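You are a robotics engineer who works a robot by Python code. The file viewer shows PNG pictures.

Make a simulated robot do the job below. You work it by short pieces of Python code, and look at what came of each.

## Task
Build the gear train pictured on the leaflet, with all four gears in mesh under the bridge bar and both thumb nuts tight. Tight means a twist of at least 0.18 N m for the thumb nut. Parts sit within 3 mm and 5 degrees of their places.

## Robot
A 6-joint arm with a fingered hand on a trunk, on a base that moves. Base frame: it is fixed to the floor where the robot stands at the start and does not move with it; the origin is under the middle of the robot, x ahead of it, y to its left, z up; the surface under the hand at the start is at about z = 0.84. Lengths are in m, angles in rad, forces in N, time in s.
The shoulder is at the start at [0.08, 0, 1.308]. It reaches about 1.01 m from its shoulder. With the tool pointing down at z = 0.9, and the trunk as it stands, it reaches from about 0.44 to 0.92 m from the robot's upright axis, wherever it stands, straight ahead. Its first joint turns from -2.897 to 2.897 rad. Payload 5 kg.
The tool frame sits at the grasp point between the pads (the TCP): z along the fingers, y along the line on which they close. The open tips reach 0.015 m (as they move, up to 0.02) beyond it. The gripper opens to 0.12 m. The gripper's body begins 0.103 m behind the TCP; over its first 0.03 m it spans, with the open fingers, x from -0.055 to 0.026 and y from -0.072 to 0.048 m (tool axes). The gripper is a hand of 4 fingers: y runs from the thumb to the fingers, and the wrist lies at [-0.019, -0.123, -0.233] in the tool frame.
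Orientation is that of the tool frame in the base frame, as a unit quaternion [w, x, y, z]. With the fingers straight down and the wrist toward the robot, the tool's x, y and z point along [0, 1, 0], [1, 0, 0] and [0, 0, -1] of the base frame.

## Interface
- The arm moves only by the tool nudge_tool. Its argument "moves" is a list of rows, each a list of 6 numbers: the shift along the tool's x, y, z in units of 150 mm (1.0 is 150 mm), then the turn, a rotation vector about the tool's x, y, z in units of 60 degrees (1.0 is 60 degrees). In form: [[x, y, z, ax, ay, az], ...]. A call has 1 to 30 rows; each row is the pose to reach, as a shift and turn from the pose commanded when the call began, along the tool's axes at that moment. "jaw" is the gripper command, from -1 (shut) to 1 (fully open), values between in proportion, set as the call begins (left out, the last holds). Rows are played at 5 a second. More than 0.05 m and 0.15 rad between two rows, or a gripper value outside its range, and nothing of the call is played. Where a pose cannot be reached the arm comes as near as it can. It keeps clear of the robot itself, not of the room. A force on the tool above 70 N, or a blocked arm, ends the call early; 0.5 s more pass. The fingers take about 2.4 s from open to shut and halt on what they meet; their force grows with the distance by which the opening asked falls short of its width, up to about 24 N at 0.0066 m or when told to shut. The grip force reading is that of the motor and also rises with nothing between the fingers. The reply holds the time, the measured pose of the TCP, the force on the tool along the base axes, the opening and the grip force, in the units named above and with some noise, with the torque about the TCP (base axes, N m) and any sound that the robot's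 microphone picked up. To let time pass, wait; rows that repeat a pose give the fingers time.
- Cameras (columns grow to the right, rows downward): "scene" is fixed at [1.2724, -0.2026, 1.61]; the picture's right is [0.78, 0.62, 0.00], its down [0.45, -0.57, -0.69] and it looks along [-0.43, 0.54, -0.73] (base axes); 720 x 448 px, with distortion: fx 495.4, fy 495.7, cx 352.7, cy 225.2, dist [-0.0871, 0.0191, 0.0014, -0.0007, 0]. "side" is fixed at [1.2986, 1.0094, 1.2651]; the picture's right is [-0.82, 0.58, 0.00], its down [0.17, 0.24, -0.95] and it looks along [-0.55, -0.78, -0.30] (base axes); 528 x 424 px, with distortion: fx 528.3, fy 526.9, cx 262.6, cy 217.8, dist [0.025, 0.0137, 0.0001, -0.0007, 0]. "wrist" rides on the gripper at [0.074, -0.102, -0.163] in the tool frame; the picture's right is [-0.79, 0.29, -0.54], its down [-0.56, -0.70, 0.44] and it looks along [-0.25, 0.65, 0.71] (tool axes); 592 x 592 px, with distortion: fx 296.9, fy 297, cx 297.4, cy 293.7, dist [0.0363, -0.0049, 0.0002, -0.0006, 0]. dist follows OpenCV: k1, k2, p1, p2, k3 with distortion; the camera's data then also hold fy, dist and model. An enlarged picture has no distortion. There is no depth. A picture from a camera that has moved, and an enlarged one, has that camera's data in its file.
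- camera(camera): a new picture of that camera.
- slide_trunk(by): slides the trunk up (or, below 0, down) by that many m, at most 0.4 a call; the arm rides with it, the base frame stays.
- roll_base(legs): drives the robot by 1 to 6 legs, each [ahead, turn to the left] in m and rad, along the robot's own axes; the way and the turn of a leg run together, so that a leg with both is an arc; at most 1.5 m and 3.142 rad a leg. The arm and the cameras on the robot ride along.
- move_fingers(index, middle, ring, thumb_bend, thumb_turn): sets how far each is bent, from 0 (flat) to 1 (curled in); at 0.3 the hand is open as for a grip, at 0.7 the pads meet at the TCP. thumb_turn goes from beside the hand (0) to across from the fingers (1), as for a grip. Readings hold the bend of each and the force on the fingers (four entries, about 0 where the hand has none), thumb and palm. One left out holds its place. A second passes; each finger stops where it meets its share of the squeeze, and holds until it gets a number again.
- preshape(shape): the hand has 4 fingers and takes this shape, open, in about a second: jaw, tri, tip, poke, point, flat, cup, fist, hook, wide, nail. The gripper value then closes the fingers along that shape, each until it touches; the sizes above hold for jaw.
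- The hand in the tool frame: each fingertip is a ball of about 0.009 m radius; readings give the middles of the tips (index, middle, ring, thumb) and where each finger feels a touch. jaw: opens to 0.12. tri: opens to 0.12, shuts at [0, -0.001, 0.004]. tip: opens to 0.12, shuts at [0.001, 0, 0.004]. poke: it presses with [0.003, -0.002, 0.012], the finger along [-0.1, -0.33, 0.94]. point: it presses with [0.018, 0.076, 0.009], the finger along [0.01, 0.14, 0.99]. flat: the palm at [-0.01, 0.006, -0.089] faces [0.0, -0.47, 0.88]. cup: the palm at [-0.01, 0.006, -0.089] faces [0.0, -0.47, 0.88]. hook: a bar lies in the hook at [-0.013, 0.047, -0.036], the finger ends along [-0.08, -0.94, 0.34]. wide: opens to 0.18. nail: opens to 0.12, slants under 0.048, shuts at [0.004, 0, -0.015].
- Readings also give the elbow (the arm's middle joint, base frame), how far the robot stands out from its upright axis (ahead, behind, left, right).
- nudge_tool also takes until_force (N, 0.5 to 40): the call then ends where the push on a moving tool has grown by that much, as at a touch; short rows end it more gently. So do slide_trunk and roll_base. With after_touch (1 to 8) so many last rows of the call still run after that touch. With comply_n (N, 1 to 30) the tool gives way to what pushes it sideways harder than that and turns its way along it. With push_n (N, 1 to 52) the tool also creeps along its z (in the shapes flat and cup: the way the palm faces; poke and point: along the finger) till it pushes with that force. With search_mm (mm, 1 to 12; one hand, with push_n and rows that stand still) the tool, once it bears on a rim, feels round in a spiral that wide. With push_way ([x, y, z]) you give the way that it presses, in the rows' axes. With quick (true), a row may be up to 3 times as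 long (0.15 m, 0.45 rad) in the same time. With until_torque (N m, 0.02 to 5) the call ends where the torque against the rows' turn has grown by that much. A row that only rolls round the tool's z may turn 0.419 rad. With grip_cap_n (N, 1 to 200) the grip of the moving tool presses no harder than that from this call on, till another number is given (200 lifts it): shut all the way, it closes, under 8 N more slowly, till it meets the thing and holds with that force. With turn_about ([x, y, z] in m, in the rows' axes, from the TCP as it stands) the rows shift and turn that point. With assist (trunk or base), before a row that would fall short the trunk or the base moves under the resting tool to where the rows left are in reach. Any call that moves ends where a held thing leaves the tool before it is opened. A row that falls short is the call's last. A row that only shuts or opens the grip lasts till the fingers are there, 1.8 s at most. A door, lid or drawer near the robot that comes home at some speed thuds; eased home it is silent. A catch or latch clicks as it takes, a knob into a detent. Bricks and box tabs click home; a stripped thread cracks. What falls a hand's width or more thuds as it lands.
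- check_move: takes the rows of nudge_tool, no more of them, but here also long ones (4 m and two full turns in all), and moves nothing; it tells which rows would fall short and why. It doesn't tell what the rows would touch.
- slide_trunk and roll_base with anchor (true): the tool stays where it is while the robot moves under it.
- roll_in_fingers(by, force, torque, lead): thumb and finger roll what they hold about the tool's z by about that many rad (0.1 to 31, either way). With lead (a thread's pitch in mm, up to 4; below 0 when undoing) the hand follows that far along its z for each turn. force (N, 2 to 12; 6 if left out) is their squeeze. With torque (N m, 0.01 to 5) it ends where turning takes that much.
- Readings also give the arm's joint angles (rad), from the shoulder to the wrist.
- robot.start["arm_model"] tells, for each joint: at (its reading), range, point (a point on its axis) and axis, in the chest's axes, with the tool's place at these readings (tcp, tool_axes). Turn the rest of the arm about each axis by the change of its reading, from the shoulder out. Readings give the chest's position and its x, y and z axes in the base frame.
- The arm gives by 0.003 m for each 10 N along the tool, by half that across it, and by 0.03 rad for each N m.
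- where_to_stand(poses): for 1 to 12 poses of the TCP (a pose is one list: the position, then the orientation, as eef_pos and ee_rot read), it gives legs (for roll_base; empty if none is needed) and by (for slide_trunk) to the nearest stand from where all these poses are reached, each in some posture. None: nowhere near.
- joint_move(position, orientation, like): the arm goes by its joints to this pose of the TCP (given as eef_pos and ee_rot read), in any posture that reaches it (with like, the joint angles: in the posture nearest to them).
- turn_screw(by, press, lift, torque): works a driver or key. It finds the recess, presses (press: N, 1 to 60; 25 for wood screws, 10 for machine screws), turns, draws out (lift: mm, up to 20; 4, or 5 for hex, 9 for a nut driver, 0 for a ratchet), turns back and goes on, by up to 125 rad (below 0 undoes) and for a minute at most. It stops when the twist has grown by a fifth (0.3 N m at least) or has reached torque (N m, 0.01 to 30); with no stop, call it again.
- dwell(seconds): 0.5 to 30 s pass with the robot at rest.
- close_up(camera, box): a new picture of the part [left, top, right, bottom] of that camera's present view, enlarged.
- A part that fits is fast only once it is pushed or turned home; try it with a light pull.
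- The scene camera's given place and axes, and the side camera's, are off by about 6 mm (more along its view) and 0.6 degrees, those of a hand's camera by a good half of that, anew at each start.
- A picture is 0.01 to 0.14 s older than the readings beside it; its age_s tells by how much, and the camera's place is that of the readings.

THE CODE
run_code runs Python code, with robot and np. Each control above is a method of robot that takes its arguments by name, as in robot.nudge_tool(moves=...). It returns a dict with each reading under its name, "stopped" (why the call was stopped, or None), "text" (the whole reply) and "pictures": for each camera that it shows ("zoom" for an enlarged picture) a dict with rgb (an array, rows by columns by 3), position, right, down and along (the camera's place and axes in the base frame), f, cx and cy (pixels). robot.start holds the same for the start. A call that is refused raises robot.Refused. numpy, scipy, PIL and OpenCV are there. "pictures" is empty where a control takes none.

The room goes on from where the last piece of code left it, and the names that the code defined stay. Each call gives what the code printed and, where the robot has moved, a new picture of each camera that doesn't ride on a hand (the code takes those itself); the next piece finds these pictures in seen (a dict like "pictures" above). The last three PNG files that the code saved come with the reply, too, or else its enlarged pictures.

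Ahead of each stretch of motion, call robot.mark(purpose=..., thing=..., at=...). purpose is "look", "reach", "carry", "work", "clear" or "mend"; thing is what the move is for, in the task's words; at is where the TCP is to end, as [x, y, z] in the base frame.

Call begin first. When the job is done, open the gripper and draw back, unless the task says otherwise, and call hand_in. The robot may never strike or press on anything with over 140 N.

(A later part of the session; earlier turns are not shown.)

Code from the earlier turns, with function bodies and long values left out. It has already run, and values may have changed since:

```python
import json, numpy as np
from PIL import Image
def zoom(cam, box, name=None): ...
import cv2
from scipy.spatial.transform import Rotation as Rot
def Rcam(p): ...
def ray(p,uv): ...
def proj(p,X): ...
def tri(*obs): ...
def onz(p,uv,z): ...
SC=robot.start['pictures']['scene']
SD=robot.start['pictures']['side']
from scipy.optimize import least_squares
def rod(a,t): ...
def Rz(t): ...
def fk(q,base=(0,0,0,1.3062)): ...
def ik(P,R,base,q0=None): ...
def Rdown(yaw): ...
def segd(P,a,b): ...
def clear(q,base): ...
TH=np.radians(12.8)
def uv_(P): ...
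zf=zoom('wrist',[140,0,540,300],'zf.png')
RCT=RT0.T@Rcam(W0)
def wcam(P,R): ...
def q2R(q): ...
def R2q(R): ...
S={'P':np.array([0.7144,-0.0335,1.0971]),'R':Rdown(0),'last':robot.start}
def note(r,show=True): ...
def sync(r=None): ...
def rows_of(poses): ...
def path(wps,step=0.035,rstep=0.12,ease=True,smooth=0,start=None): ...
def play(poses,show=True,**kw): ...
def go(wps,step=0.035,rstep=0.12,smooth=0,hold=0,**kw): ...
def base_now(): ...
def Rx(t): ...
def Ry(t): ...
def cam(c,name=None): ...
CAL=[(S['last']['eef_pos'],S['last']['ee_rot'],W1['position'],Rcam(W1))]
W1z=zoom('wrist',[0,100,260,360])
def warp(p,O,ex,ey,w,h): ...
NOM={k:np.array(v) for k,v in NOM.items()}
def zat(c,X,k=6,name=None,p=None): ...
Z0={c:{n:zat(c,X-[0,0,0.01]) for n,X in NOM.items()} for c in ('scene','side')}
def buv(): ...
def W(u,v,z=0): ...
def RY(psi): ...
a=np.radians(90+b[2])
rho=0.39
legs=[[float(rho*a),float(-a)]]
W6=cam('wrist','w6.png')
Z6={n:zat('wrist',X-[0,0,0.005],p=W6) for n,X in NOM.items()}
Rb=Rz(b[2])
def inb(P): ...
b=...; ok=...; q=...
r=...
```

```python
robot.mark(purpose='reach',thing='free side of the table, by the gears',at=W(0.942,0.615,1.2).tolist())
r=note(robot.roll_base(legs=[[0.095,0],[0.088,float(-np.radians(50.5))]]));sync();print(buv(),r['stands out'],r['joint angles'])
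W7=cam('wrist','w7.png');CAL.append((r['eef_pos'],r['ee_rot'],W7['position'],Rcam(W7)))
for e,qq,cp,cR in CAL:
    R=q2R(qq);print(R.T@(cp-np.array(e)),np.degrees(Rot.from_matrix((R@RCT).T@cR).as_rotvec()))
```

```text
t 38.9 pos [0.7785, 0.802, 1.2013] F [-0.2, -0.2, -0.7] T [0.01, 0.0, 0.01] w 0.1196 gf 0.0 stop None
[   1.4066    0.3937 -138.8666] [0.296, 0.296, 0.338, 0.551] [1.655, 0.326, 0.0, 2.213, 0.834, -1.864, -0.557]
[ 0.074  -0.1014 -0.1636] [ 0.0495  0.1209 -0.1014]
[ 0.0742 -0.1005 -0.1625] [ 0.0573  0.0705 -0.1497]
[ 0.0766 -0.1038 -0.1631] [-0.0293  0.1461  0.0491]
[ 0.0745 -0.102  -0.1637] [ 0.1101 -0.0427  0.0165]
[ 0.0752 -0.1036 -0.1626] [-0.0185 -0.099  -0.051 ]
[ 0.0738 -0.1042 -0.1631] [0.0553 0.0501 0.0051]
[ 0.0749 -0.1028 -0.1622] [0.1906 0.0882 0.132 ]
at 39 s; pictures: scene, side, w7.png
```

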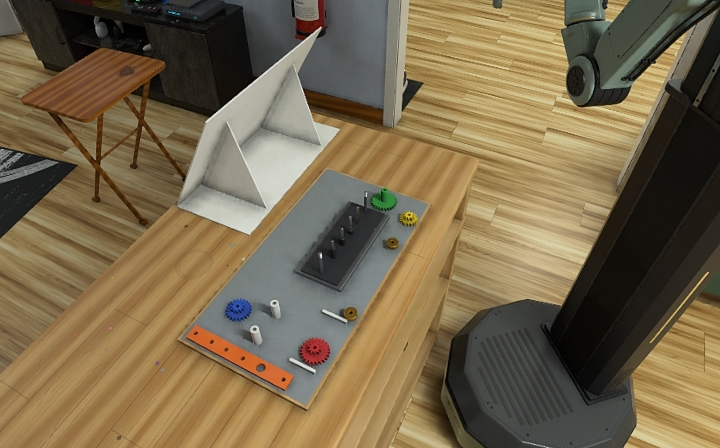

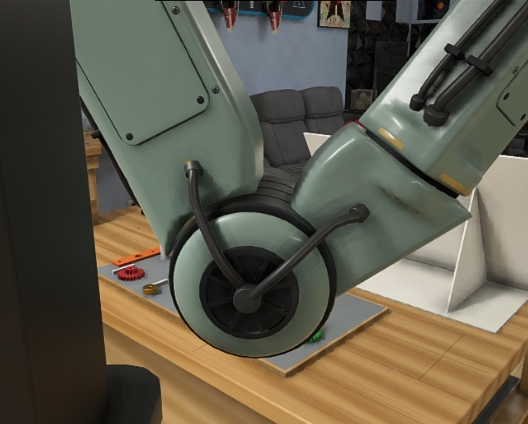

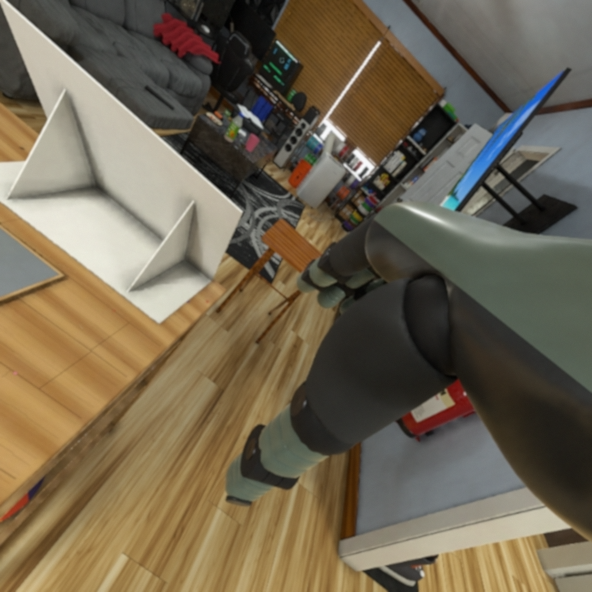

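```python
dR=Rot.from_matrix(np.array([(q2R(qq)@RCT).T@cR for e,qq,cp,cR in CAL])).mean().as_matrix();RCT=RCT@dR
CAMT=np.array([0.0744,-0.1024,-0.163])
def tcp_of(p):
    R=Rcam(p)@RCT.T;return p['position']-R@CAMT,R
S['P'],S['R']=tcp_of(W7)
PH=np.array([NOM['yellow'][0],NOM['yellow'][1],1.095]);RH=RY(190)
ps=path([(W(0.945,0.40,1.14),RY(189)@Rx(-0.12)),(PH,RH)],step=0.042,smooth=2)
print(len(ps),robot.check_move(moves=rows_of(ps))['text'])
q=np.array(S['last']['joint angles'])
for P,R in ps:
    q,e=ik(P,R,base_now(),q);print(q,round(e,4))
b=base_now()
for h in (1.36,1.38,1.40):
    print(h,ik(W(0.842,-0.19,0.838),RY(270),(b[0],b[1],b[2],h),[0.2,0.8,0,0.8,0,-1.2,0]))
```

```text
11 every row is in reach
fingertips at the last pose, as now bent (base frame): [[0.847, 0.412, 1.091], [0.838, 0.432, 1.09], [0.829, 0.452, 1.095], [0.971, 0.473, 1.093]]
[ 1.6143  0.2919  0.      2.2581  0.7995 -1.8679 -0.5345] 0.0
[ 1.5335  0.2294  0.      2.3335  0.7295 -1.8721 -0.4954] 0.0
[ 1.4392  0.1692  0.      2.3976  0.6493 -1.869  -0.4548] 0.0
[ 1.3308  0.1126  0.      2.4497  0.5593 -1.8586 -0.4099] 0.0
[ 1.2099  0.0598  0.      2.491   0.4621 -1.8436 -0.3577] 0.0
[ 1.0775  0.0121  0.      2.5212  0.36   -1.8257 -0.2965] 0.0
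[ 0.936  -0.0292  0.      2.5397  0.2578 -1.8065 -0.2272] 0.0
[ 0.7859 -0.0616  0.      2.5466  0.1543 -1.7908 -0.1458] 0.0
[ 0.6311 -0.0821  0.      2.5401  0.053  -1.782  -0.0539] 0.0
[ 0.5078 -0.0877  0.      2.5237 -0.0232 -1.781   0.0244] 0.0
[ 0.4551 -0.0872  0.      2.5134 -0.0544 -1.7822  0.0591] 0.0
1.36 (array([ 0.056 ,  0.8214,  0.    ,  0.7451,  0.537 , -1.1883, -1.0164]), np.float64(1.915443788076731e-09))
1.38 (array([ 0.056 ,  0.8374,  0.    ,  0.6545,  0.5541, -1.1245, -1.0587]), np.float64(4.0617918478053005e-12))
1.4 (array([ 0.056 ,  0.868 ,  0.    ,  0.5331,  0.5797, -1.048 , -1.1137]), np.float64(9.491534036020035e-10))
at 39 s; pictures: scene, side
```

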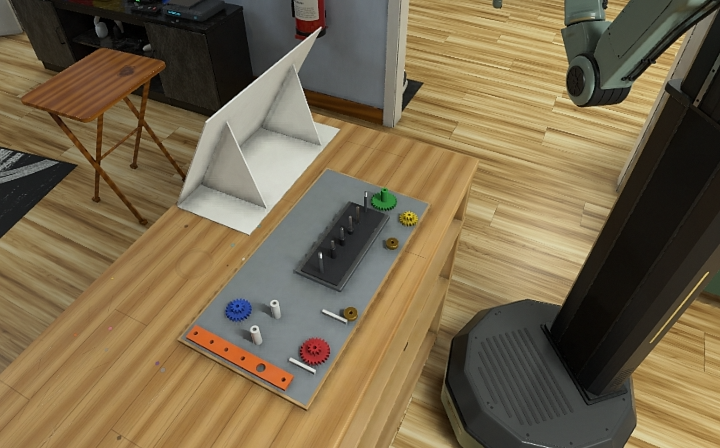

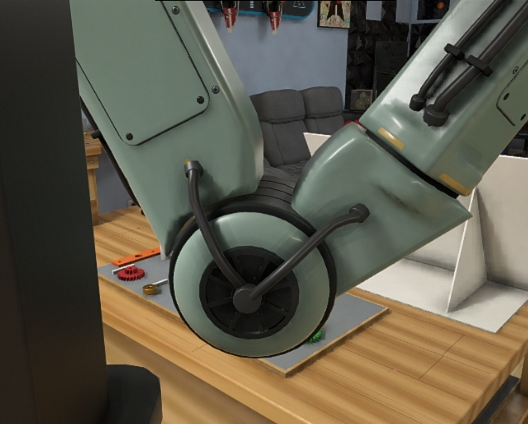

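```python
robot.mark(purpose='reach',thing='yellow gear',at=[float(PH[0]),float(PH[1]),0.975])
r=note(robot.preshape(shape='tip'));print(r['fingertips'],r['bend'])
r=play(ps,jaw=-0.25);print(r['fingertips'],r['bend'])
W8=cam('wrist','w8.png');CAL.append((r['eef_pos'],r['ee_rot'],W8['position'],Rcam(W8)))
Z8={n:zat('wrist',X-[0,0,0.005],p=W8) for n,X in NOM.items()}
print(tcp_of(W8)[0],S['P'])
r=note(robot.slide_trunk(by=-0.12));S['P']=S['P']-[0,0,0.12]
W9=cam('wrist','w9.png');CAL.append((r['eef_pos'],r['ee_rot'],W9['position'],Rcam(W9)))
print(tcp_of(W9)[0],S['P'],r['chest position'])
zat('scene',S['P']+[0,0,0.02],k=4,name='h.png');
```

```text
t 39.8 pos [0.7785, 0.8017, 1.2013] F [-0.9, 0.4, 1.8] T [-0.01, 0.01, 0.0] w 0.1129 gf 0.0 stop None
[[0.0004, 0.0683, 0.0037], [-0.0116, -0.0047, -0.0499], [-0.0328, -0.0081, -0.0631], [0.0, -0.0696, 0.0019]] [0.31, 0.9, 0.94, 0.3, 0.97]
t 42.8 pos [0.9072, 0.4451, 1.094] F [-0.4, 0.7, -0.6] T [0.04, -0.02, -0.03] w 0.0461 gf 0.1 stop None
    joints allow a turn about the tool's z of: [0.698, -0.873]
[[-0.0001, 0.0323, 0.0051], [-0.012, -0.0053, -0.0547], [-0.0327, -0.008, -0.0651], [0.0001, -0.0329, 0.0036]] [0.54, 0.93, 0.95, 0.55, 1.0]
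[0.907  0.4456 1.0928] [0.9059 0.446  1.095 ]
t 44.8 pos [0.9069, 0.4458, 0.9742] F [-0.9, 0.8, 0.1] T [-0.03, -0.02, 0.0] w 0.0461 gf 0.1 stop None
[0.9062 0.4471 0.9737] [0.9059 0.446  0.975 ] [1.2852, 0.6955, 1.3874]
at 45 s; pictures: scene, side, w8.png, w9.png, h.png
```

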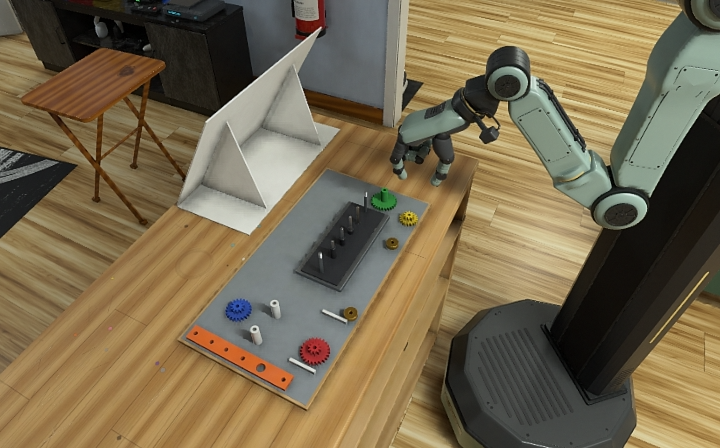

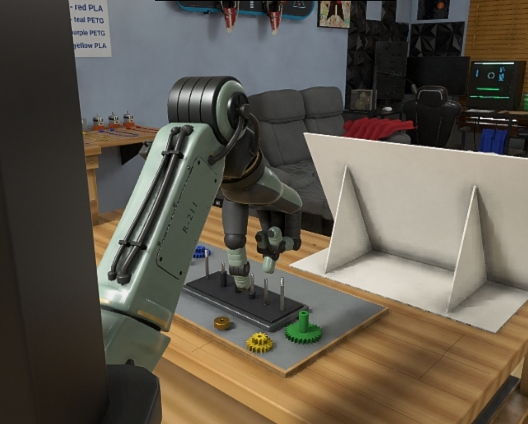

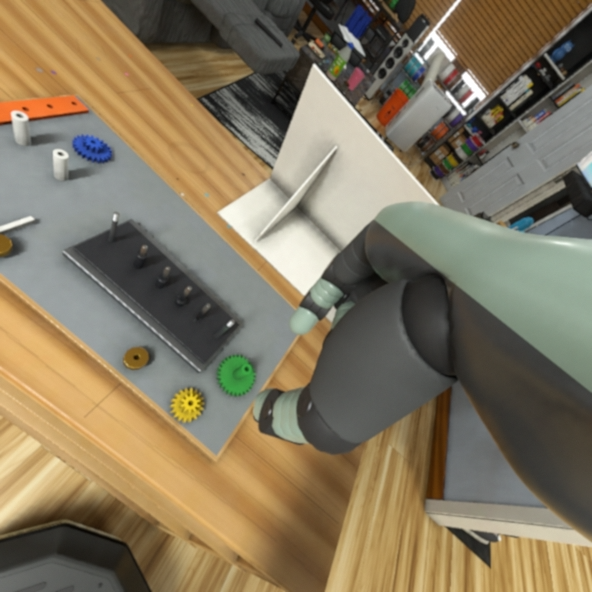

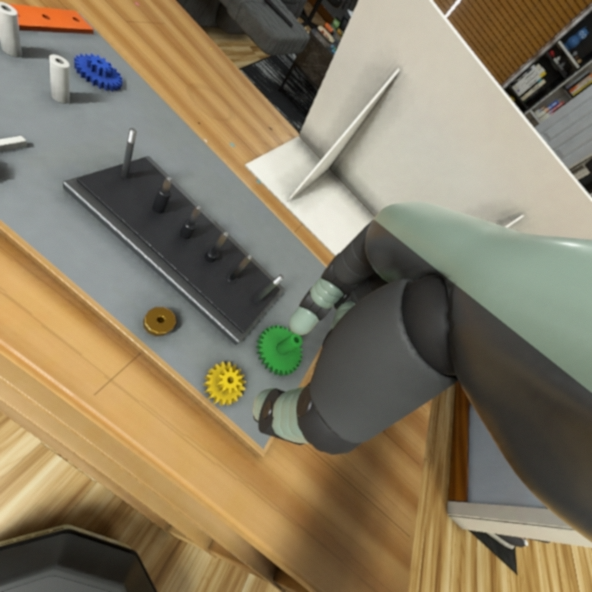

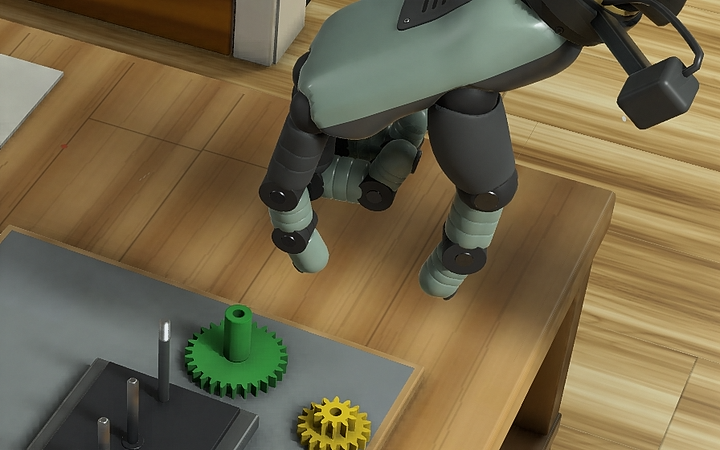

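```python
Z9={n:zat('wrist',X-[0,0,0.005],p=W9) for n,X in NOM.items()}
def ortho(p,X,half=0.015,n=150):
    # top view, right = +x, up = +y
    s=2*half/n
    return warp(p,np.array(X)+[-half+s/2,half-s/2,0],np.array([s,0,0]),np.array([0,-s,0]),n,n)
VIEWS={'scene':Z0['scene'],'side':Z0['side'],'W6':Z6,'W8':Z8,'W9':Z9}
def montage(names,views,half=0.015,n=150,pts=None,fn='m.png',corr=None):
    rows=[]
    for vn in views:
        row=[]
        for nm in names:
            p=VIEWS[vn][nm]; p=corr(vn,p) if corr else p
            im=ortho(p,(pts or NOM)[nm],half,n).copy()
            c=n//2;cv2.line(im,(c,c-4),(c,c+4),(255,0,255),1);cv2.line(im,(c-4,c),(c+4,c),(255,0,255),1)
            cv2.putText(im,vn+' '+nm,(2,12),0,0.4,(0,255,255),1);im[:,-1]=0;im[-1]=0;row.append(im)
        rows.append(np.hstack(row))
    Image.fromarray(np.vstack(rows)).save(fn)
montage(['green','yellow','nut2','blue','red','nut1','sp1','sp2'],VIEWS,fn='m1.png')
montage(['postA','s1','s2','s3','s4','postB','h1','h6'],VIEWS,fn='m2.png')
```

```text
at 45 s; pictures: m1.png, m2.png
```

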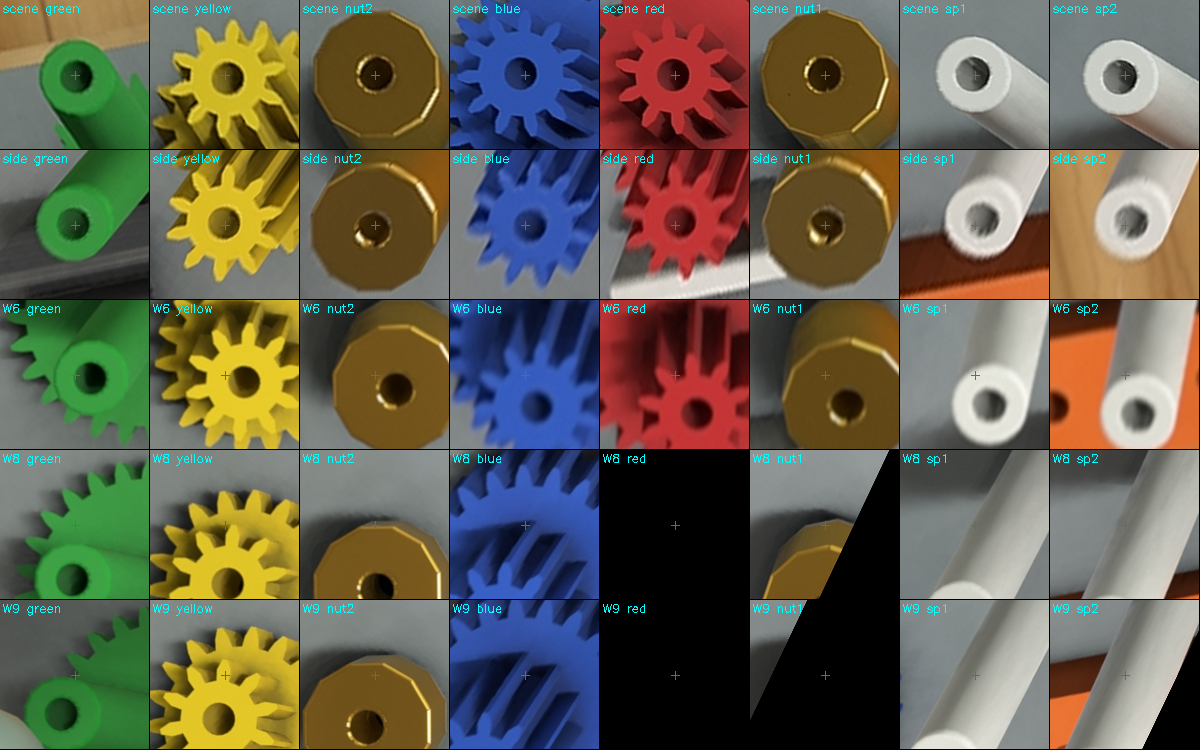

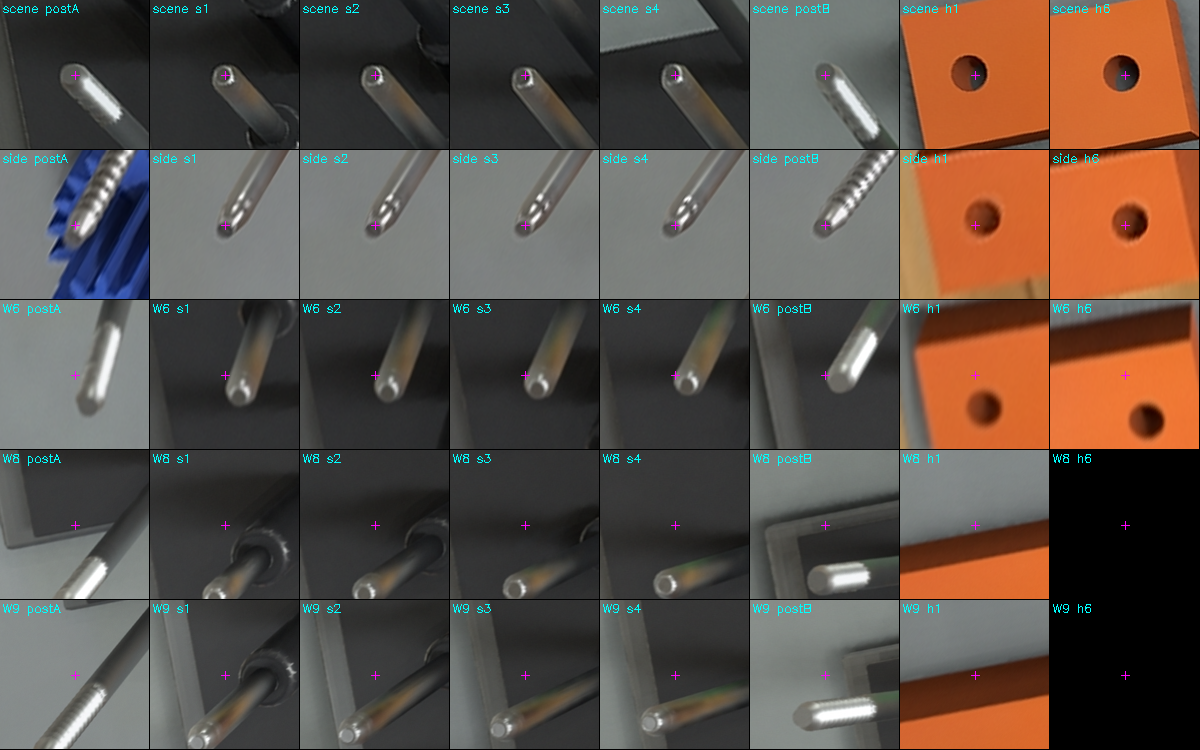

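```python
OBS=[]  # (viewname, camtype, picture, feature, uv, sigma_px)
def ctype(vn): return vn if vn in('scene','side') else 'wrist'
def add_m(vn,nm,px,py,pts,half=0.015,n=150,corr=None,sig=0.0003):
    s=2*half/n;X=pts[nm]+np.array([((px%n)-(n/2-0.5))*s,-((py%n)-(n/2-0.5))*s,0])
    p=VIEWS[vn][nm];pc=corr(vn,p) if corr else p
    uv=proj(pc,X)[0];d=np.linalg.norm(X-p['position'])
    OBS.append((vn,ctype(vn),p,nm,uv,max(0.5,sig*p['f']/d)))
n1=['green','yellow','nut2','blue','red','nut1','sp1','sp2'];n2=['postA','s1','s2','s3','s4','postB','h1','h6']
D1={'scene':[(76,75),(228,77),(376,73),(520,73),(673,75),(823,74),(973,73),(1120,76)],'side':[(73,223),(226,222),(373,229),(533,226),(682,220),(826,227),(983,219),(1132,220)],'W6':[(91,377),(244,381),(395,389),(536,407),(697,413),(847,404),(989,405),(1138,414)],'W8':[(72,580),(227,583),(377,589)],'W9':[(61,714),(218,718),(366,727)]}
D2={'scene':[(73,73),(224,75),(373,74),(523,76),(673,74),(825,71),(969,73),(1121,73)],'side':[(75,238),(225,230),(373,230),(523,229),(671,229),(821,229),(982,218),(1130,221)],'W6':[(88,406),(239,396),(388,392),(537,388),(687,384),(839,383),(984,408),(1146,421)],'W8':[None,None,(365,593),(515,589),(666,585),(819,579)],'W9':[None,(199,742),(347,735),(498,729),(650,723),(805,716)]}
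for ns,D in((n1,D1),(n2,D2)):
    for vn,l in D.items():
        for nm,xy in zip(ns,l):
            if xy: add_m(vn,nm,*xy,NOM)
CE={c:np.zeros(6) for c in('scene','side','wrist')}
def fixp(p,e):
    R=Rcam(p);R2=R@Rot.from_rotvec(e[3:6]).as_matrix()
    return {**p,'position':p['position']+R@e[:3],'right':R2[:,0],'down':R2[:,1],'along':R2[:,2]}
def corr(vn,p): return fixp(p,CE[ctype(vn)])
EST={k:v.copy() for k,v in NOM.items()}
VE={}
def BA(verbose=True,vsig=(0.0002,0.0005)):
    names=sorted({o[3] for o in OBS});vs=sorted({o[0] for o in OBS if o[1]=='wrist'});cs=['scene','side','wrist']
    x0=np.r_[np.concatenate([CE[c] for c in cs]),np.concatenate([VE.get(v,np.zeros(6)) for v in vs]),np.concatenate([EST[n] for n in names])]
    pre=[]
    for vn,c,p,nm,uv,sg in OBS:
        o,d=ray(p,uv);R=Rcam(p);dc=R.T@d;pre.append((o,R,dc,cs.index(c),vs.index(vn) if c=='wrist' else -1,names.index(nm),sg/p['f']))
    O=np.array([a[0] for a in pre]);RR=np.array([a[1] for a in pre]);DC=np.array([a[2] for a in pre]);ci=np.array([a[3] for a in pre]);vi=np.array([a[4] for a in pre]);ni=np.array([a[5] for a in pre]);SG=np.array([a[6] for a in pre])
    nv=len(vs)
    def f(x,raw=False):
        ce=x[:18].reshape(3,6);ve=np.vstack([x[18:18+6*nv].reshape(-1,6),np.zeros(6)]);X=x[18+6*nv:].reshape(-1,3)
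        e=ce[ci]+ve[vi]
        c=np.einsum('nji,nj->ni',RR,X[ni]-O)-e[:,:3];c=Rot.from_rotvec(-e[:,3:]).apply(c)
        d=np.linalg.norm(c,axis=1,keepdims=True);res=(c/d-DC)
        if raw: return np.linalg.norm(res*d,axis=1)
        pr=np.array([[.006,.006,.012,.01,.01,.01]]*2+[[.0035,.0035,.006,.006,.006,.006]])
        return np.r_[(res/SG[:,None]).ravel(),(ce/pr).ravel(),(ve[:-1]/np.repeat(vsig,3)).ravel()]
    s=least_squares(f,x0,x_scale=0.001,loss='soft_l1',f_scale=2);x=s.x
    cov=np.linalg.inv(s.jac.T@s.jac);sd=np.sqrt(np.diag(cov))
    for i,c in enumerate(cs): CE[c]=x[6*i:6*i+6]
    for i,v in enumerate(vs): VE[v]=x[18+6*i:24+6*i]
    for i,n in enumerate(names): EST[n]=x[18+6*nv+3*i:21+6*nv+3*i]
    if verbose:
        for i,c in enumerate(cs): print(c,CE[c]*1000,'sd',(sd[6*i:6*i+6]*1000).round(1))
        for v in vs: print(v,(VE[v]*1000).round(2))
        for i,n in enumerate(names): print(n,EST[n],uv_(EST[n]),(sd[18+6*nv+3*i:21+6*nv+3*i]*1000).round(1))
        rr=f(x,True);print('rms mm',np.sqrt((rr**2).mean())*1000,[(OBS[i][0],OBS[i][3],round(rr[i]*1000,2)) for i in np.argsort(-rr)[:6]])
BA()
for k in ('h2','h3','h4','h5'): EST[k]=NOM[k]+(EST['h1']-NOM['h1']+EST['h6']-NOM['h6'])/2
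VIEWS['W1']={n:W1z for n in NOM};VIEWS['W0']={n:zf for n in NOM}
montage(n1,VIEWS,pts=EST,corr=corr,fn='m1.png');montage(n2,VIEWS,pts=EST,corr=corr,fn='m2.png')
```

```text
scene [-4.4755  1.4462  0.1988  1.8009 -6.3374  0.7341] sd [3.9 4.3 4.1 3.9 3.9 3.6]
side [ 1.1649  1.5086  5.3202  3.6212  4.4677 -1.5195] sd [3.  3.3 3.1 2.8 3.6 3.7]
wrist [  2.793   -0.0181  10.3342  -3.1916   7.6216 -12.8686] sd [2.6 1.7 2.4 3.  2.5 3.8]
W6 [-0.02 -0.01  0.01  0.1  -0.2  -0.15]
W8 [ 0.39  0.1   0.07 -0.29  1.07 -0.02]
W9 [-0.33 -0.09 -0.07  0.16 -0.57  0.11]
blue [0.7849 0.0567 0.865 ] [ 0.7779 -0.1186] [1.7 1.7 3.6]
green [0.8222 0.4528 0.8867] [0.9021 0.2594] [1.1 1.1 3.3]
h1 [ 0.7629 -0.0255  0.8535] [ 0.7383 -0.1939] [1.9 2.  3.8]
h6 [0.9443 0.0098 0.8533] [ 0.923  -0.1996] [1.8 1.9 3.6]
nut1 [0.9519 0.1764 0.8608] [ 0.9673 -0.0389] [1.4 1.4 3.4]
nut2 [0.9118 0.3595 0.8614] [0.9688 0.1486] [1.1 1.  3.3]
postA [0.8533 0.2111 0.922 ] [0.8789 0.0168] [1.3 1.2 3.4]
postB [0.8176 0.3923 0.9227] [0.8842 0.2014] [1.1 1.1 3.3]
red [0.9498 0.082  0.8646] [ 0.9443 -0.1305] [1.6 1.6 3.5]
s1 [0.8445 0.255  0.9095] [0.88   0.0616] [1.2 1.2 3.4]
s2 [0.8375 0.2914 0.9099] [0.8812 0.0986] [1.1 1.1 3.3]
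s3 [0.8306 0.3256 0.9099] [0.8821 0.1335] [1.1 1.1 3.3]
s4 [0.8244 0.3569 0.9098] [0.883  0.1654] [1.1 1.  3.3]
sp1 [0.8462 0.094  0.8878] [ 0.846  -0.0958] [1.6 1.6 3.5]
sp2 [0.8575 0.0353 0.8875] [ 0.844  -0.1556] [1.7 1.7 3.6]
yellow [0.8962 0.4413 0.8658] [0.9717 0.2318] [1.1 1.  3.3]
rms mm 0.14765460562849408 [('side', 'blue', np.float64(0.4)), ('side', 'yellow', np.float64(0.3)), ('W8', 's2', np.float64(0.26)), ('W6', 'green', np.float64(0.26)), ('W9', 'yellow', np.float64(0.26)), ('W8', 'green', np.float64(0.24))]
at 45 s; pictures: m1.png, m2.png
```

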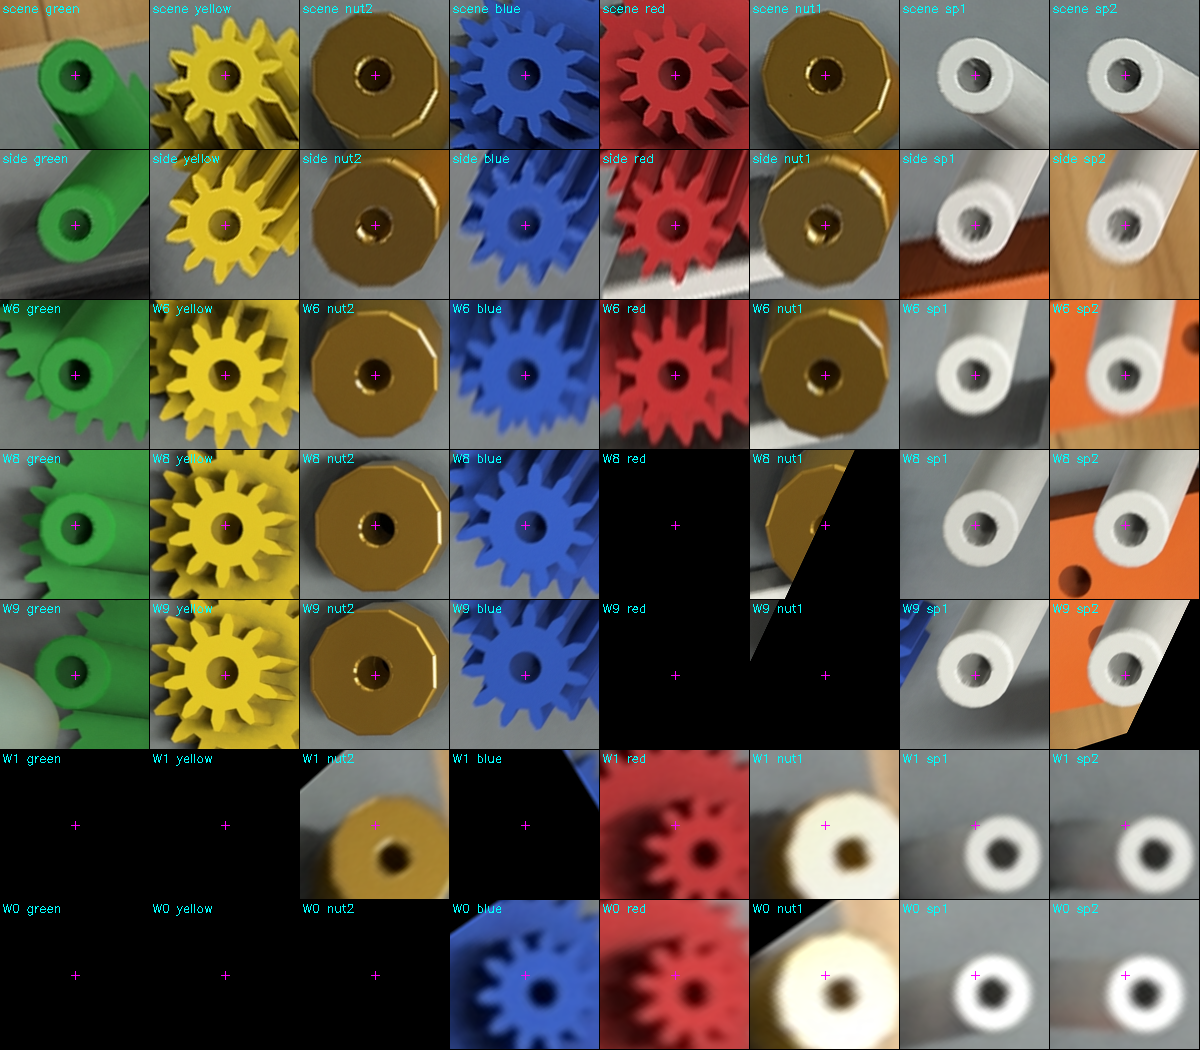

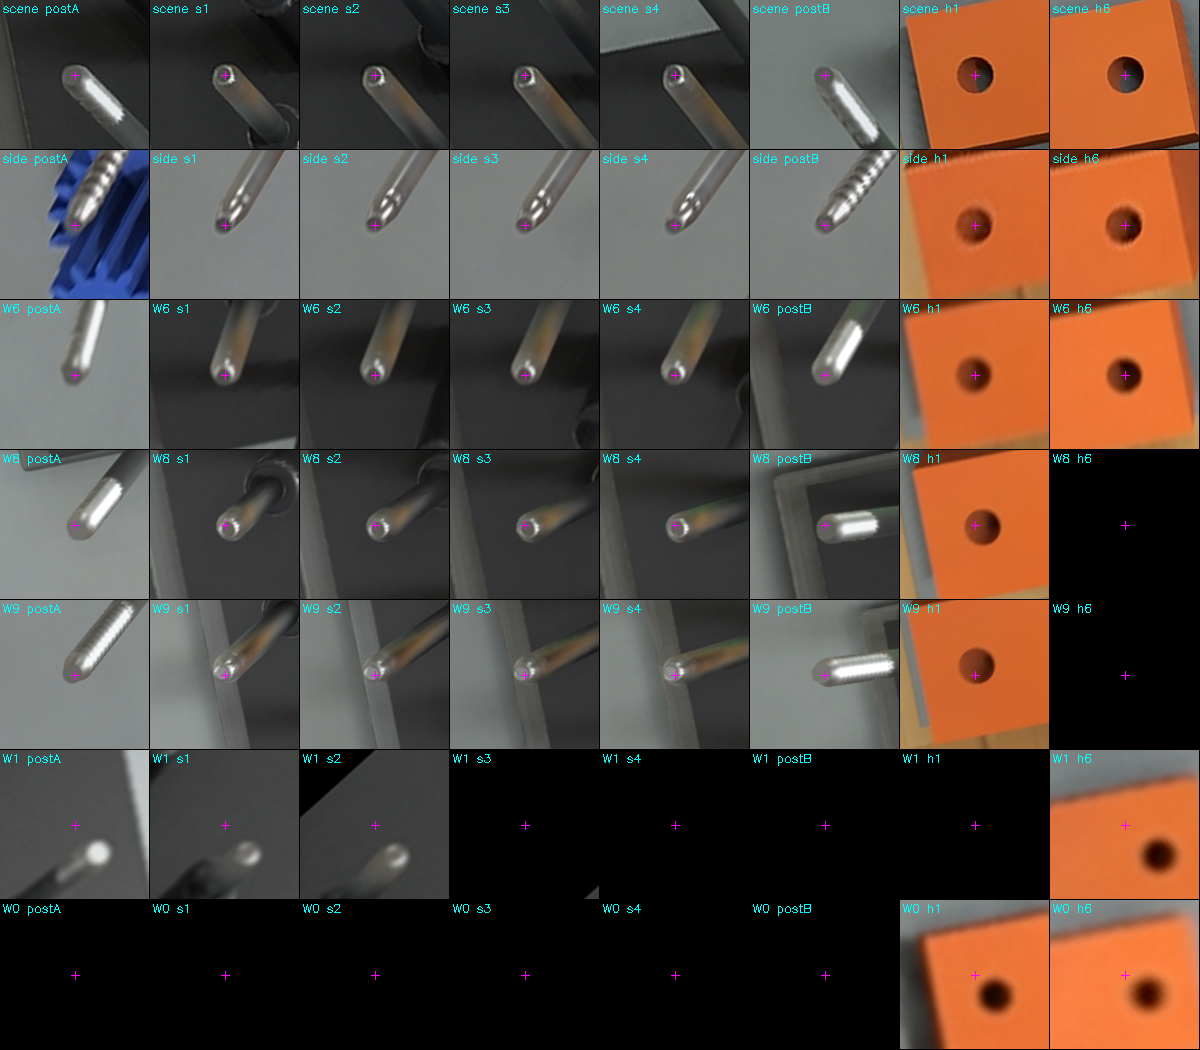

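```python
E1={'W8':{'blue':(530,527),'sp1':(980,528),'sp2':(1131,528),'h1':(982,527),'s1':(228,528),'postA':(78,528)},
'W9':{'blue':(525,668),'sp1':(974,669),'sp2':(1125,669),'h1':(976,666),'postA':(73,673)},
'W1':{'nut2':(393,858),'red':(705,855),'nut1':(851,854),'sp1':(1002,854),'sp2':(1155,855),'postA':(98,852),'s1':(249,853),'s2':(399,856),'h6':(1159,855)},
'W0':{'blue':(543,993),'red':(694,993),'nut1':(840,994),'sp1':(992,993),'sp2':(1145,994),'h1':(995,995),'h6':(1147,993)}}
E0={k:v.copy() for k,v in EST.items()}
for vn,d in E1.items():
    for nm,xy in d.items(): add_m(vn,nm,*xy,E0,corr=corr)
BA();print();BA(vsig=(0.0007,0.0015))
print(cam('wrist')['position'],W9['position'])
```

```text
scene [-2.2407  3.6339  0.0316 -1.143  -7.5604 -0.4409] sd [2.7 3.1 2.7 2.8 2.8 2.4]
side [1.1166 6.4839 4.1924 4.187  1.962  1.2014] sd [2.3 2.1 2.5 1.6 2.5 2.1]
wrist [ -0.6205   2.9862  11.7155  -0.8988   5.1178 -10.9228] sd [1.7 0.8 1.7 1.9 1.4 2. ]
W0 [ 0.21 -0.08  0.07  0.21  0.69  0.11]
W1 [-0.21  0.06 -0.11 -0.32 -1.78  0.1 ]
W6 [ 0.1  -0.09  0.    0.54  0.27  0.04]
W8 [ 0.3   0.18  0.13 -0.7   1.31 -0.2 ]
W9 [-0.59 -0.05 -0.08  0.2  -1.04 -0.11]
blue [0.7876 0.0548 0.8607] [ 0.7801 -0.1211] [0.5 0.5 2.2]
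green [0.8244 0.4518 0.8815] [0.904  0.2579] [0.7 0.6 2. ]
h1 [ 0.7658 -0.0277  0.8493] [ 0.7406 -0.1967] [0.7 0.6 2.3]
h6 [0.9476 0.0081 0.8495] [ 0.9258 -0.2021] [0.6 0.5 2.2]
nut1 [0.9548 0.1749 0.8566] [ 0.9698 -0.041 ] [0.4 0.4 2.1]
nut2 [0.9142 0.3583 0.8565] [0.9709 0.1469] [0.5 0.4 2. ]
postA [0.8558 0.2096 0.9176] [0.881  0.0148] [0.3 0.3 2.1]
postB [0.8197 0.3912 0.9177] [0.886  0.1999] [0.5 0.5 2.1]
red [0.9529 0.0803 0.8606] [ 0.947  -0.1328] [0.5 0.4 2.1]
s1 [0.8469 0.2536 0.905 ] [0.882  0.0597] [0.3 0.3 2.1]
s2 [0.8398 0.29   0.9052] [0.8832 0.0968] [0.4 0.3 2.1]
s3 [0.8329 0.3244 0.9051] [0.884  0.1318] [0.4 0.4 2.1]
s4 [0.8266 0.3557 0.9049] [0.8849 0.1637] [0.5 0.4 2.1]
sp1 [0.849  0.0922 0.8835] [ 0.8483 -0.0981] [0.4 0.4 2.2]
sp2 [0.8605 0.0333 0.8835] [ 0.8465 -0.1581] [0.5 0.4 2.2]
yellow [0.8985 0.4402 0.8608] [0.9737 0.2302] [0.6 0.6 2. ]
rms mm 0.18899458955168025 [('W1', 'nut2', np.float64(0.64)), ('W1', 'h6', np.float64(0.59)), ('side', 'blue', np.float64(0.48)), ('W1', 's2', np.float64(0.47)), ('W1', 'sp2', np.float64(0.43)), ('W1', 'red', np.float64(0.32))]

scene [-2.426   0.5944 -3.3041 -1.6202 -7.0385  0.5404] sd [3.  3.4 3.5 3.  3.2 2.7]
side [0.9551 3.6556 1.8445 4.823  2.3614 2.5495] sd [2.7 2.7 3.4 1.9 2.9 2.4]
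wrist [ 1.6301  1.5951  8.719  -1.0457  4.7767 -9.2512] sd [2.  1.3 2.3 2.4 1.9 2.5]
W0 [ 0.36 -0.2   0.16  0.34  0.89  0.09]
W1 [-0.38  0.16 -0.31 -0.55 -1.26  0.4 ]
W6 [ 0.2  -0.36  0.17  1.04  0.8  -0.06]
W8 [ 0.53  0.31  0.09 -1.04  1.07 -0.58]
W9 [-0.68  0.14 -0.02  0.14 -1.31 -0.32]
blue [0.7875 0.0549 0.8646] [ 0.7801 -0.121 ] [0.8 0.8 2.9]
green [0.8246 0.4522 0.885 ] [0.9043 0.2583] [0.9 0.9 2.7]
h1 [ 0.7657 -0.0277  0.8533] [ 0.7405 -0.1966] [0.9 1.  2.9]
h6 [0.9476 0.0079 0.8535] [ 0.9258 -0.2023] [0.8 0.9 2.9]
nut1 [0.955  0.1748 0.8604] [ 0.97   -0.0411] [0.6 0.6 2.7]
nut2 [0.9145 0.3586 0.8601] [0.9712 0.147 ] [0.7 0.7 2.7]
postA [0.8559 0.2098 0.9213] [0.8811 0.015 ] [0.5 0.6 2.7]
postB [0.8199 0.3916 0.9212] [0.8863 0.2003] [0.8 0.8 2.7]
red [0.953  0.0802 0.8645] [ 0.947 -0.133] [0.7 0.7 2.8]
s1 [0.847  0.2539 0.9087] [0.8822 0.0599] [0.6 0.6 2.7]
s2 [0.84   0.2903 0.9089] [0.8834 0.097 ] [0.6 0.6 2.7]
s3 [0.833  0.3247 0.9087] [0.8842 0.1321] [0.6 0.7 2.7]
s4 [0.8268 0.3561 0.9085] [0.8851 0.164 ] [0.7 0.7 2.7]
sp1 [0.849  0.0923 0.8874] [ 0.8483 -0.0981] [0.6 0.7 2.8]
sp2 [0.8604 0.0333 0.8874] [ 0.8464 -0.1582] [0.8 0.8 2.8]
yellow [0.8989 0.4406 0.8642] [0.9741 0.2305] [0.9 0.9 2.7]
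rms mm 0.14898136029445824 [('W1', 's2', np.float64(0.49)), ('side', 'blue', np.float64(0.46)), ('W1', 'nut2', np.float64(0.46)), ('side', 'yellow', np.float64(0.28)), ('W9', 'postB', np.float64(0.27)), ('W1', 'h6', np.float64(0.25))]
[1.0299 0.418  1.1363] [1.0299 0.418  1.1363]
at 45 s; pictures: none, as the robot has not moved
```

```python
def facing(p,X,half=0.02,n=300,up=(0,0,1)):
    d=X-p['position'];d/=np.linalg.norm(d);r=np.cross(d,up);r/=np.linalg.norm(r);dn=np.cross(d,r);s=2*half/n
    O=X-(half-s/2)*(r+dn);return warp(p,O,r*s,dn*s,n,n),(O,r*s,dn*s)
P9,R9=tcp_of(W9);ft=np.array(S['last']['fingertips'])
tips={'index':P9+R9@ft[0],'thumb':P9+R9@ft[3]};ims=[];FT={}
for nm,X in tips.items():
    row=[]
    for c in ('wrist','scene','side'):
        z=zat(c,X,k=5 if c=='wrist' else 6);im,g=facing(corr(c,z),X);im=im.copy();FT[nm,c]=(z,g)
        cv2.circle(im,(150,150),int(0.009/0.04*300),(255,0,255),1);row.append(im)
    ims.append(np.hstack(row))
Image.fromarray(cv2.resize(np.vstack(ims),None,fx=1.4,fy=1.4)).save('ft.png')
```

```text
at 45 s; pictures: ft.png
```

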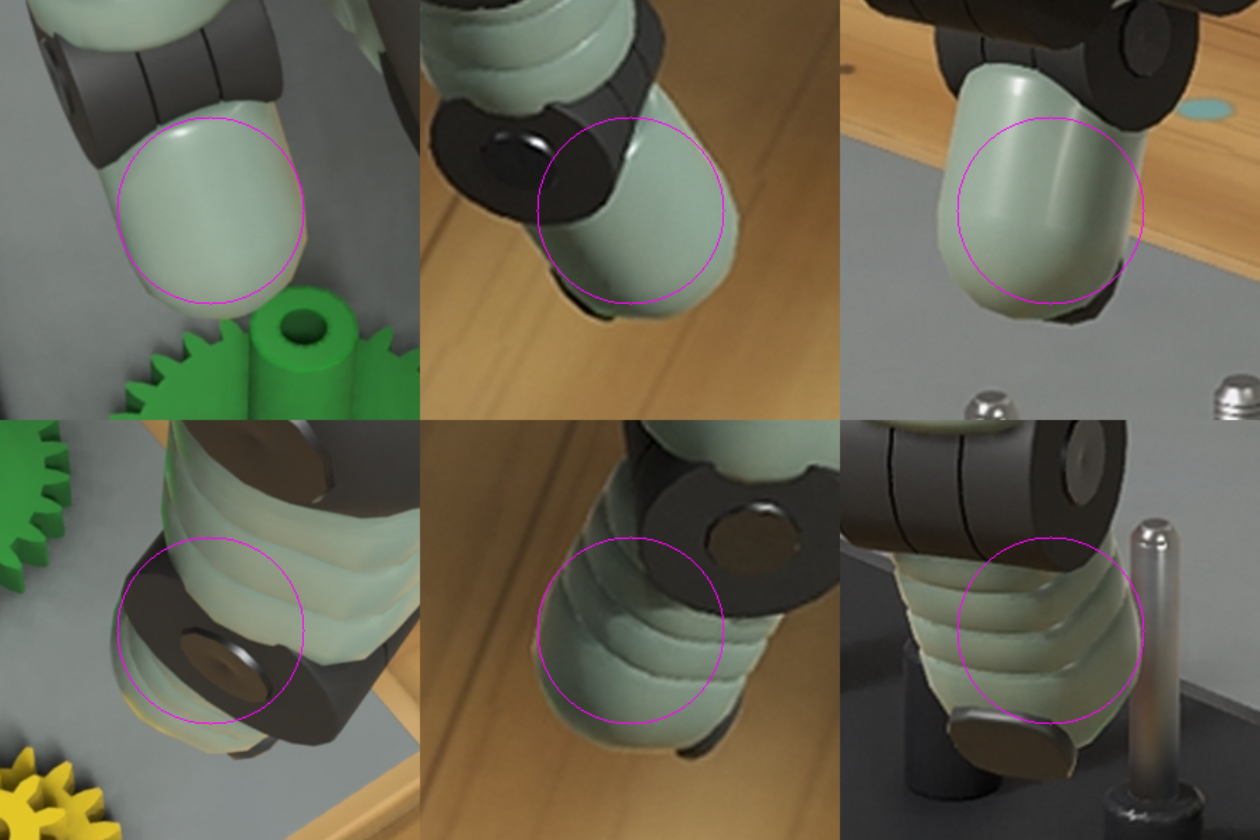

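```python
def corr(vn,p): return fixp(p,CE[ctype(vn)]+VE.get(vn,np.zeros(6)))
def gear_outline(c,z,N,ph,m=0.002):
    rp=N*m/2;pts=[]
    for k in range(N):
        a=ph+2*np.pi*k/N
        for r,hw in [(rp-1.25*m,0.0017),(rp,0.00145),(rp+m,0.0005),(rp+m,-0.0005),(rp,-0.00145),(rp-1.25*m,-0.0017)]:
            t=a-hw/r;pts.append([c[0]+r*np.cos(t),c[1]+r*np.sin(t),z])
    return np.array(pts)
rows=[]
for g in ('yellow','blue','red','green'):
    row=[]
    for vn in ('scene','side','W6','W9' if g!='red' else 'W1'):
        X=EST[g].copy();X[2]=0.855
        im=ortho(corr(vn,VIEWS[vn][g]),X,0.032,320).copy()
        for r in {'yellow':(0.02,),'blue':(0.022,),'red':(0.026,),'green':(0.028,)}[g]: cv2.circle(im,(160,160),int(r/0.0002),(255,0,255),1)
        row.append(im)
    rows.append(np.hstack(row))
Image.fromarray(np.vstack(rows)).save('m1.png')
```

```text
at 45 s; pictures: m1.png
```

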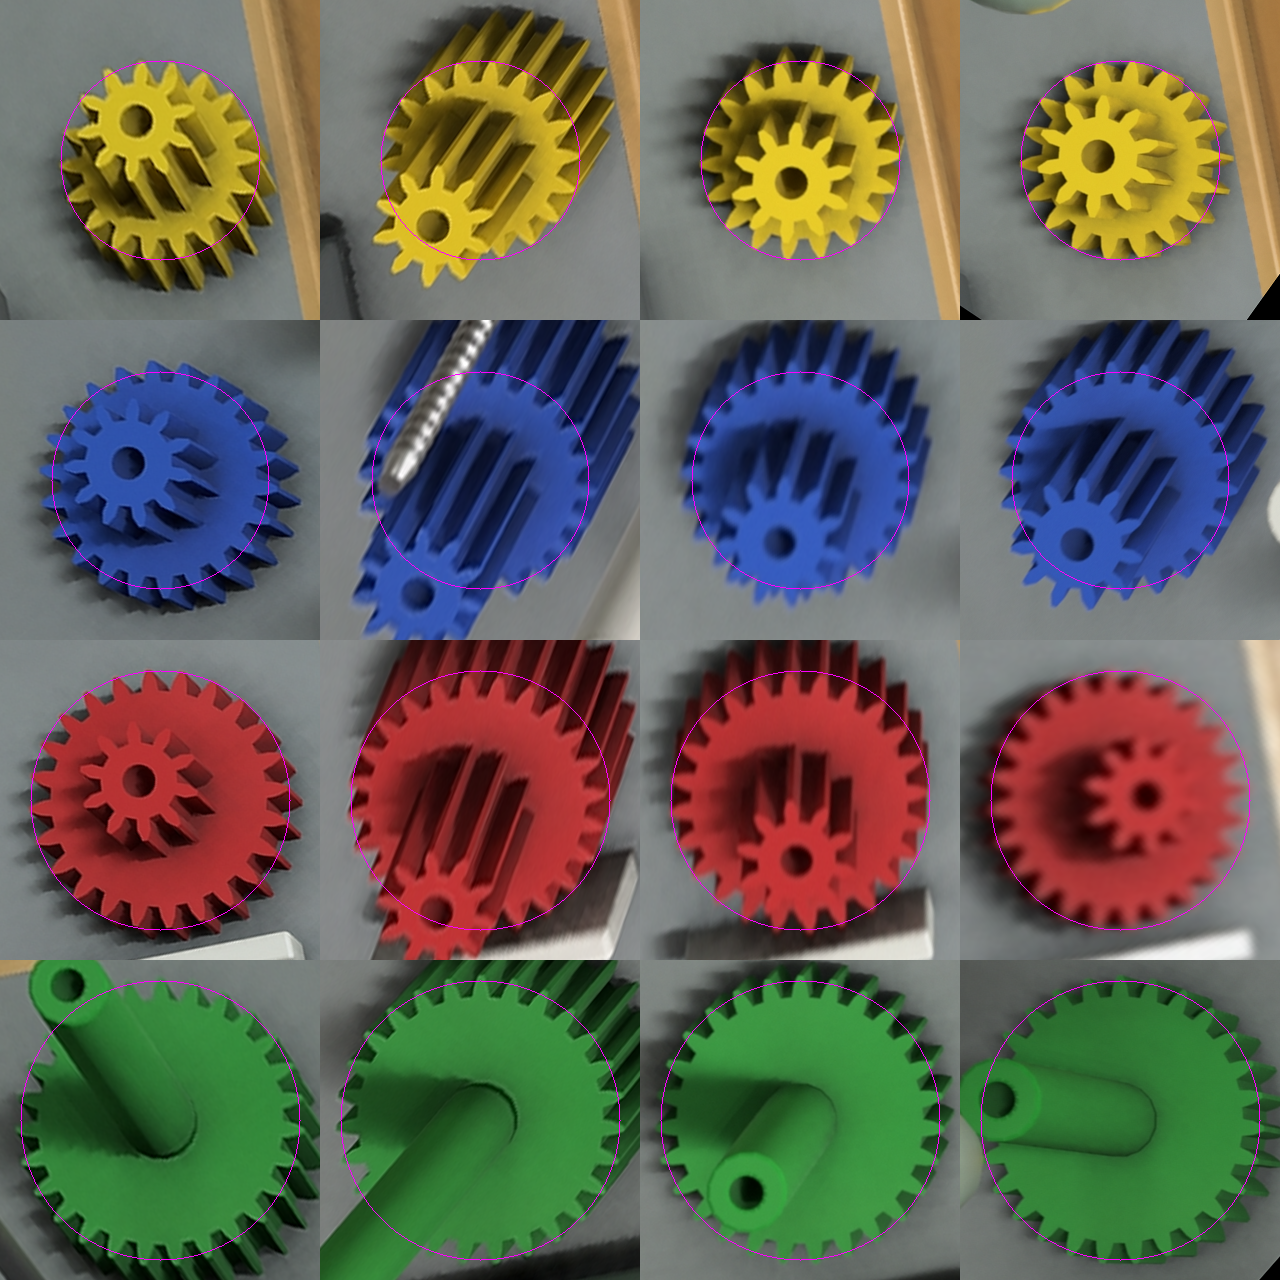

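```python
def polar(p,C,rs,n=720,ex=np.array([1.,0,0]),ey=np.array([0,1.,0])):
    a=np.arange(n)*2*np.pi/n
    X=C+rs[:,None,None]*(np.cos(a)[None,:,None]*ex+np.sin(a)[None,:,None]*ey)
    uv=proj(p,X.reshape(-1,3)).astype(np.float32).reshape(len(rs),n,2)
    return cv2.remap(p['rgb'],uv[...,0],uv[...,1],cv2.INTER_CUBIC).astype(float)
RAD={'yellow':0.020,'blue':0.0235,'red':0.026,'green':0.028}
PHS={};rows=[]
for g in RAD:
    for part,z,r0,r1,rin in [('wheel',0.855,RAD[g]-0.0035,RAD[g]-0.001,RAD[g]-0.0058),('pin',EST[g][2],0.0085,0.011,0.0055)]:
        if g=='green' and part=='pin': continue
        acc=0;out=[]
        for vn in ('scene','side','W6','W8','W9'):
            if g=='red' and vn in('W8','W9'): continue
            p=corr(vn,VIEWS[vn][g]);C=np.r_[EST[g][:2],z]
            ref=np.percentile(polar(p,C,np.array([rin]))[0],65,axis=0)
            im=polar(p,C,np.linspace(r0,r1,8));m=np.exp(-(np.linalg.norm(im-ref,axis=2)/25)**2).mean(0);acc=acc+m
        F=np.fft.rfft(acc);N=8+np.argmax(abs(F[8:32]));ph=-np.angle(F[N])/N
        PHS[g,part]=(N,ph);print(g,part,N,np.degrees(ph).round(1),'uv',((np.degrees(ph-TH))%(360/N)).round(1),np.sort(abs(F[8:32]))[-3:].round())
for a,b in [('postB','s4'),('s4','s3'),('s3','s2'),('s2','s1'),('s1','postA'),('postA','postB'),('h1','h6')]: 
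    d=EST[b]-EST[a];print(a,b,np.linalg.norm(d[:2]).round(4),np.degrees(np.arctan2(d[1],d[0])-TH).round(2))
ims=[]
for nm in ('postB','s4','s3','s2','s1','postA'):
    p=corr('side',Z0['side'][nm]);d=EST[nm]-p['position'];r=np.cross(d,[0,0,1]);r/=np.linalg.norm(r)
    O=np.r_[EST[nm][:2],0.93]-r*0.012
    im=warp(p,O,r*0.000125,np.array([0,0,-0.000125]),192,640).copy()
    for k in range(0,80,5):
        cv2.line(im,(0,k*8),(12,k*8),(0,255,255),1);cv2.putText(im,str(930-k),(14,k*8+4),0,0.35,(0,255,255),1)
    ims.append(im)
Image.fromarray(np.hstack(ims)).save('m1.png')
```

```text
yellow wheel 18 2.5 uv 9.7 [141. 153. 559.]
yellow pin 10 12.6 uv 35.8 [ 52. 391. 893.]
blue wheel 22 -4.7 uv 15.2 [ 75. 222. 754.]
blue pin 11 -12.8 uv 7.1 [ 70. 230. 930.]
red wheel 24 4.7 uv 6.9 [ 78.  95. 409.]
red pin 10 -11.5 uv 11.7 [ 51. 198. 458.]
green wheel 27 -3.6 uv 10.3 [ 98. 153. 789.]
postB s4 0.0362 -91.87
s4 s3 0.032 -91.58
s3 s2 0.0351 -91.34
s2 s1 0.0372 -91.87
s1 postA 0.0449 -91.42
postA postB 0.1853 88.39
h1 h6 0.1854 -1.75
at 45 s; pictures: m1.png
```

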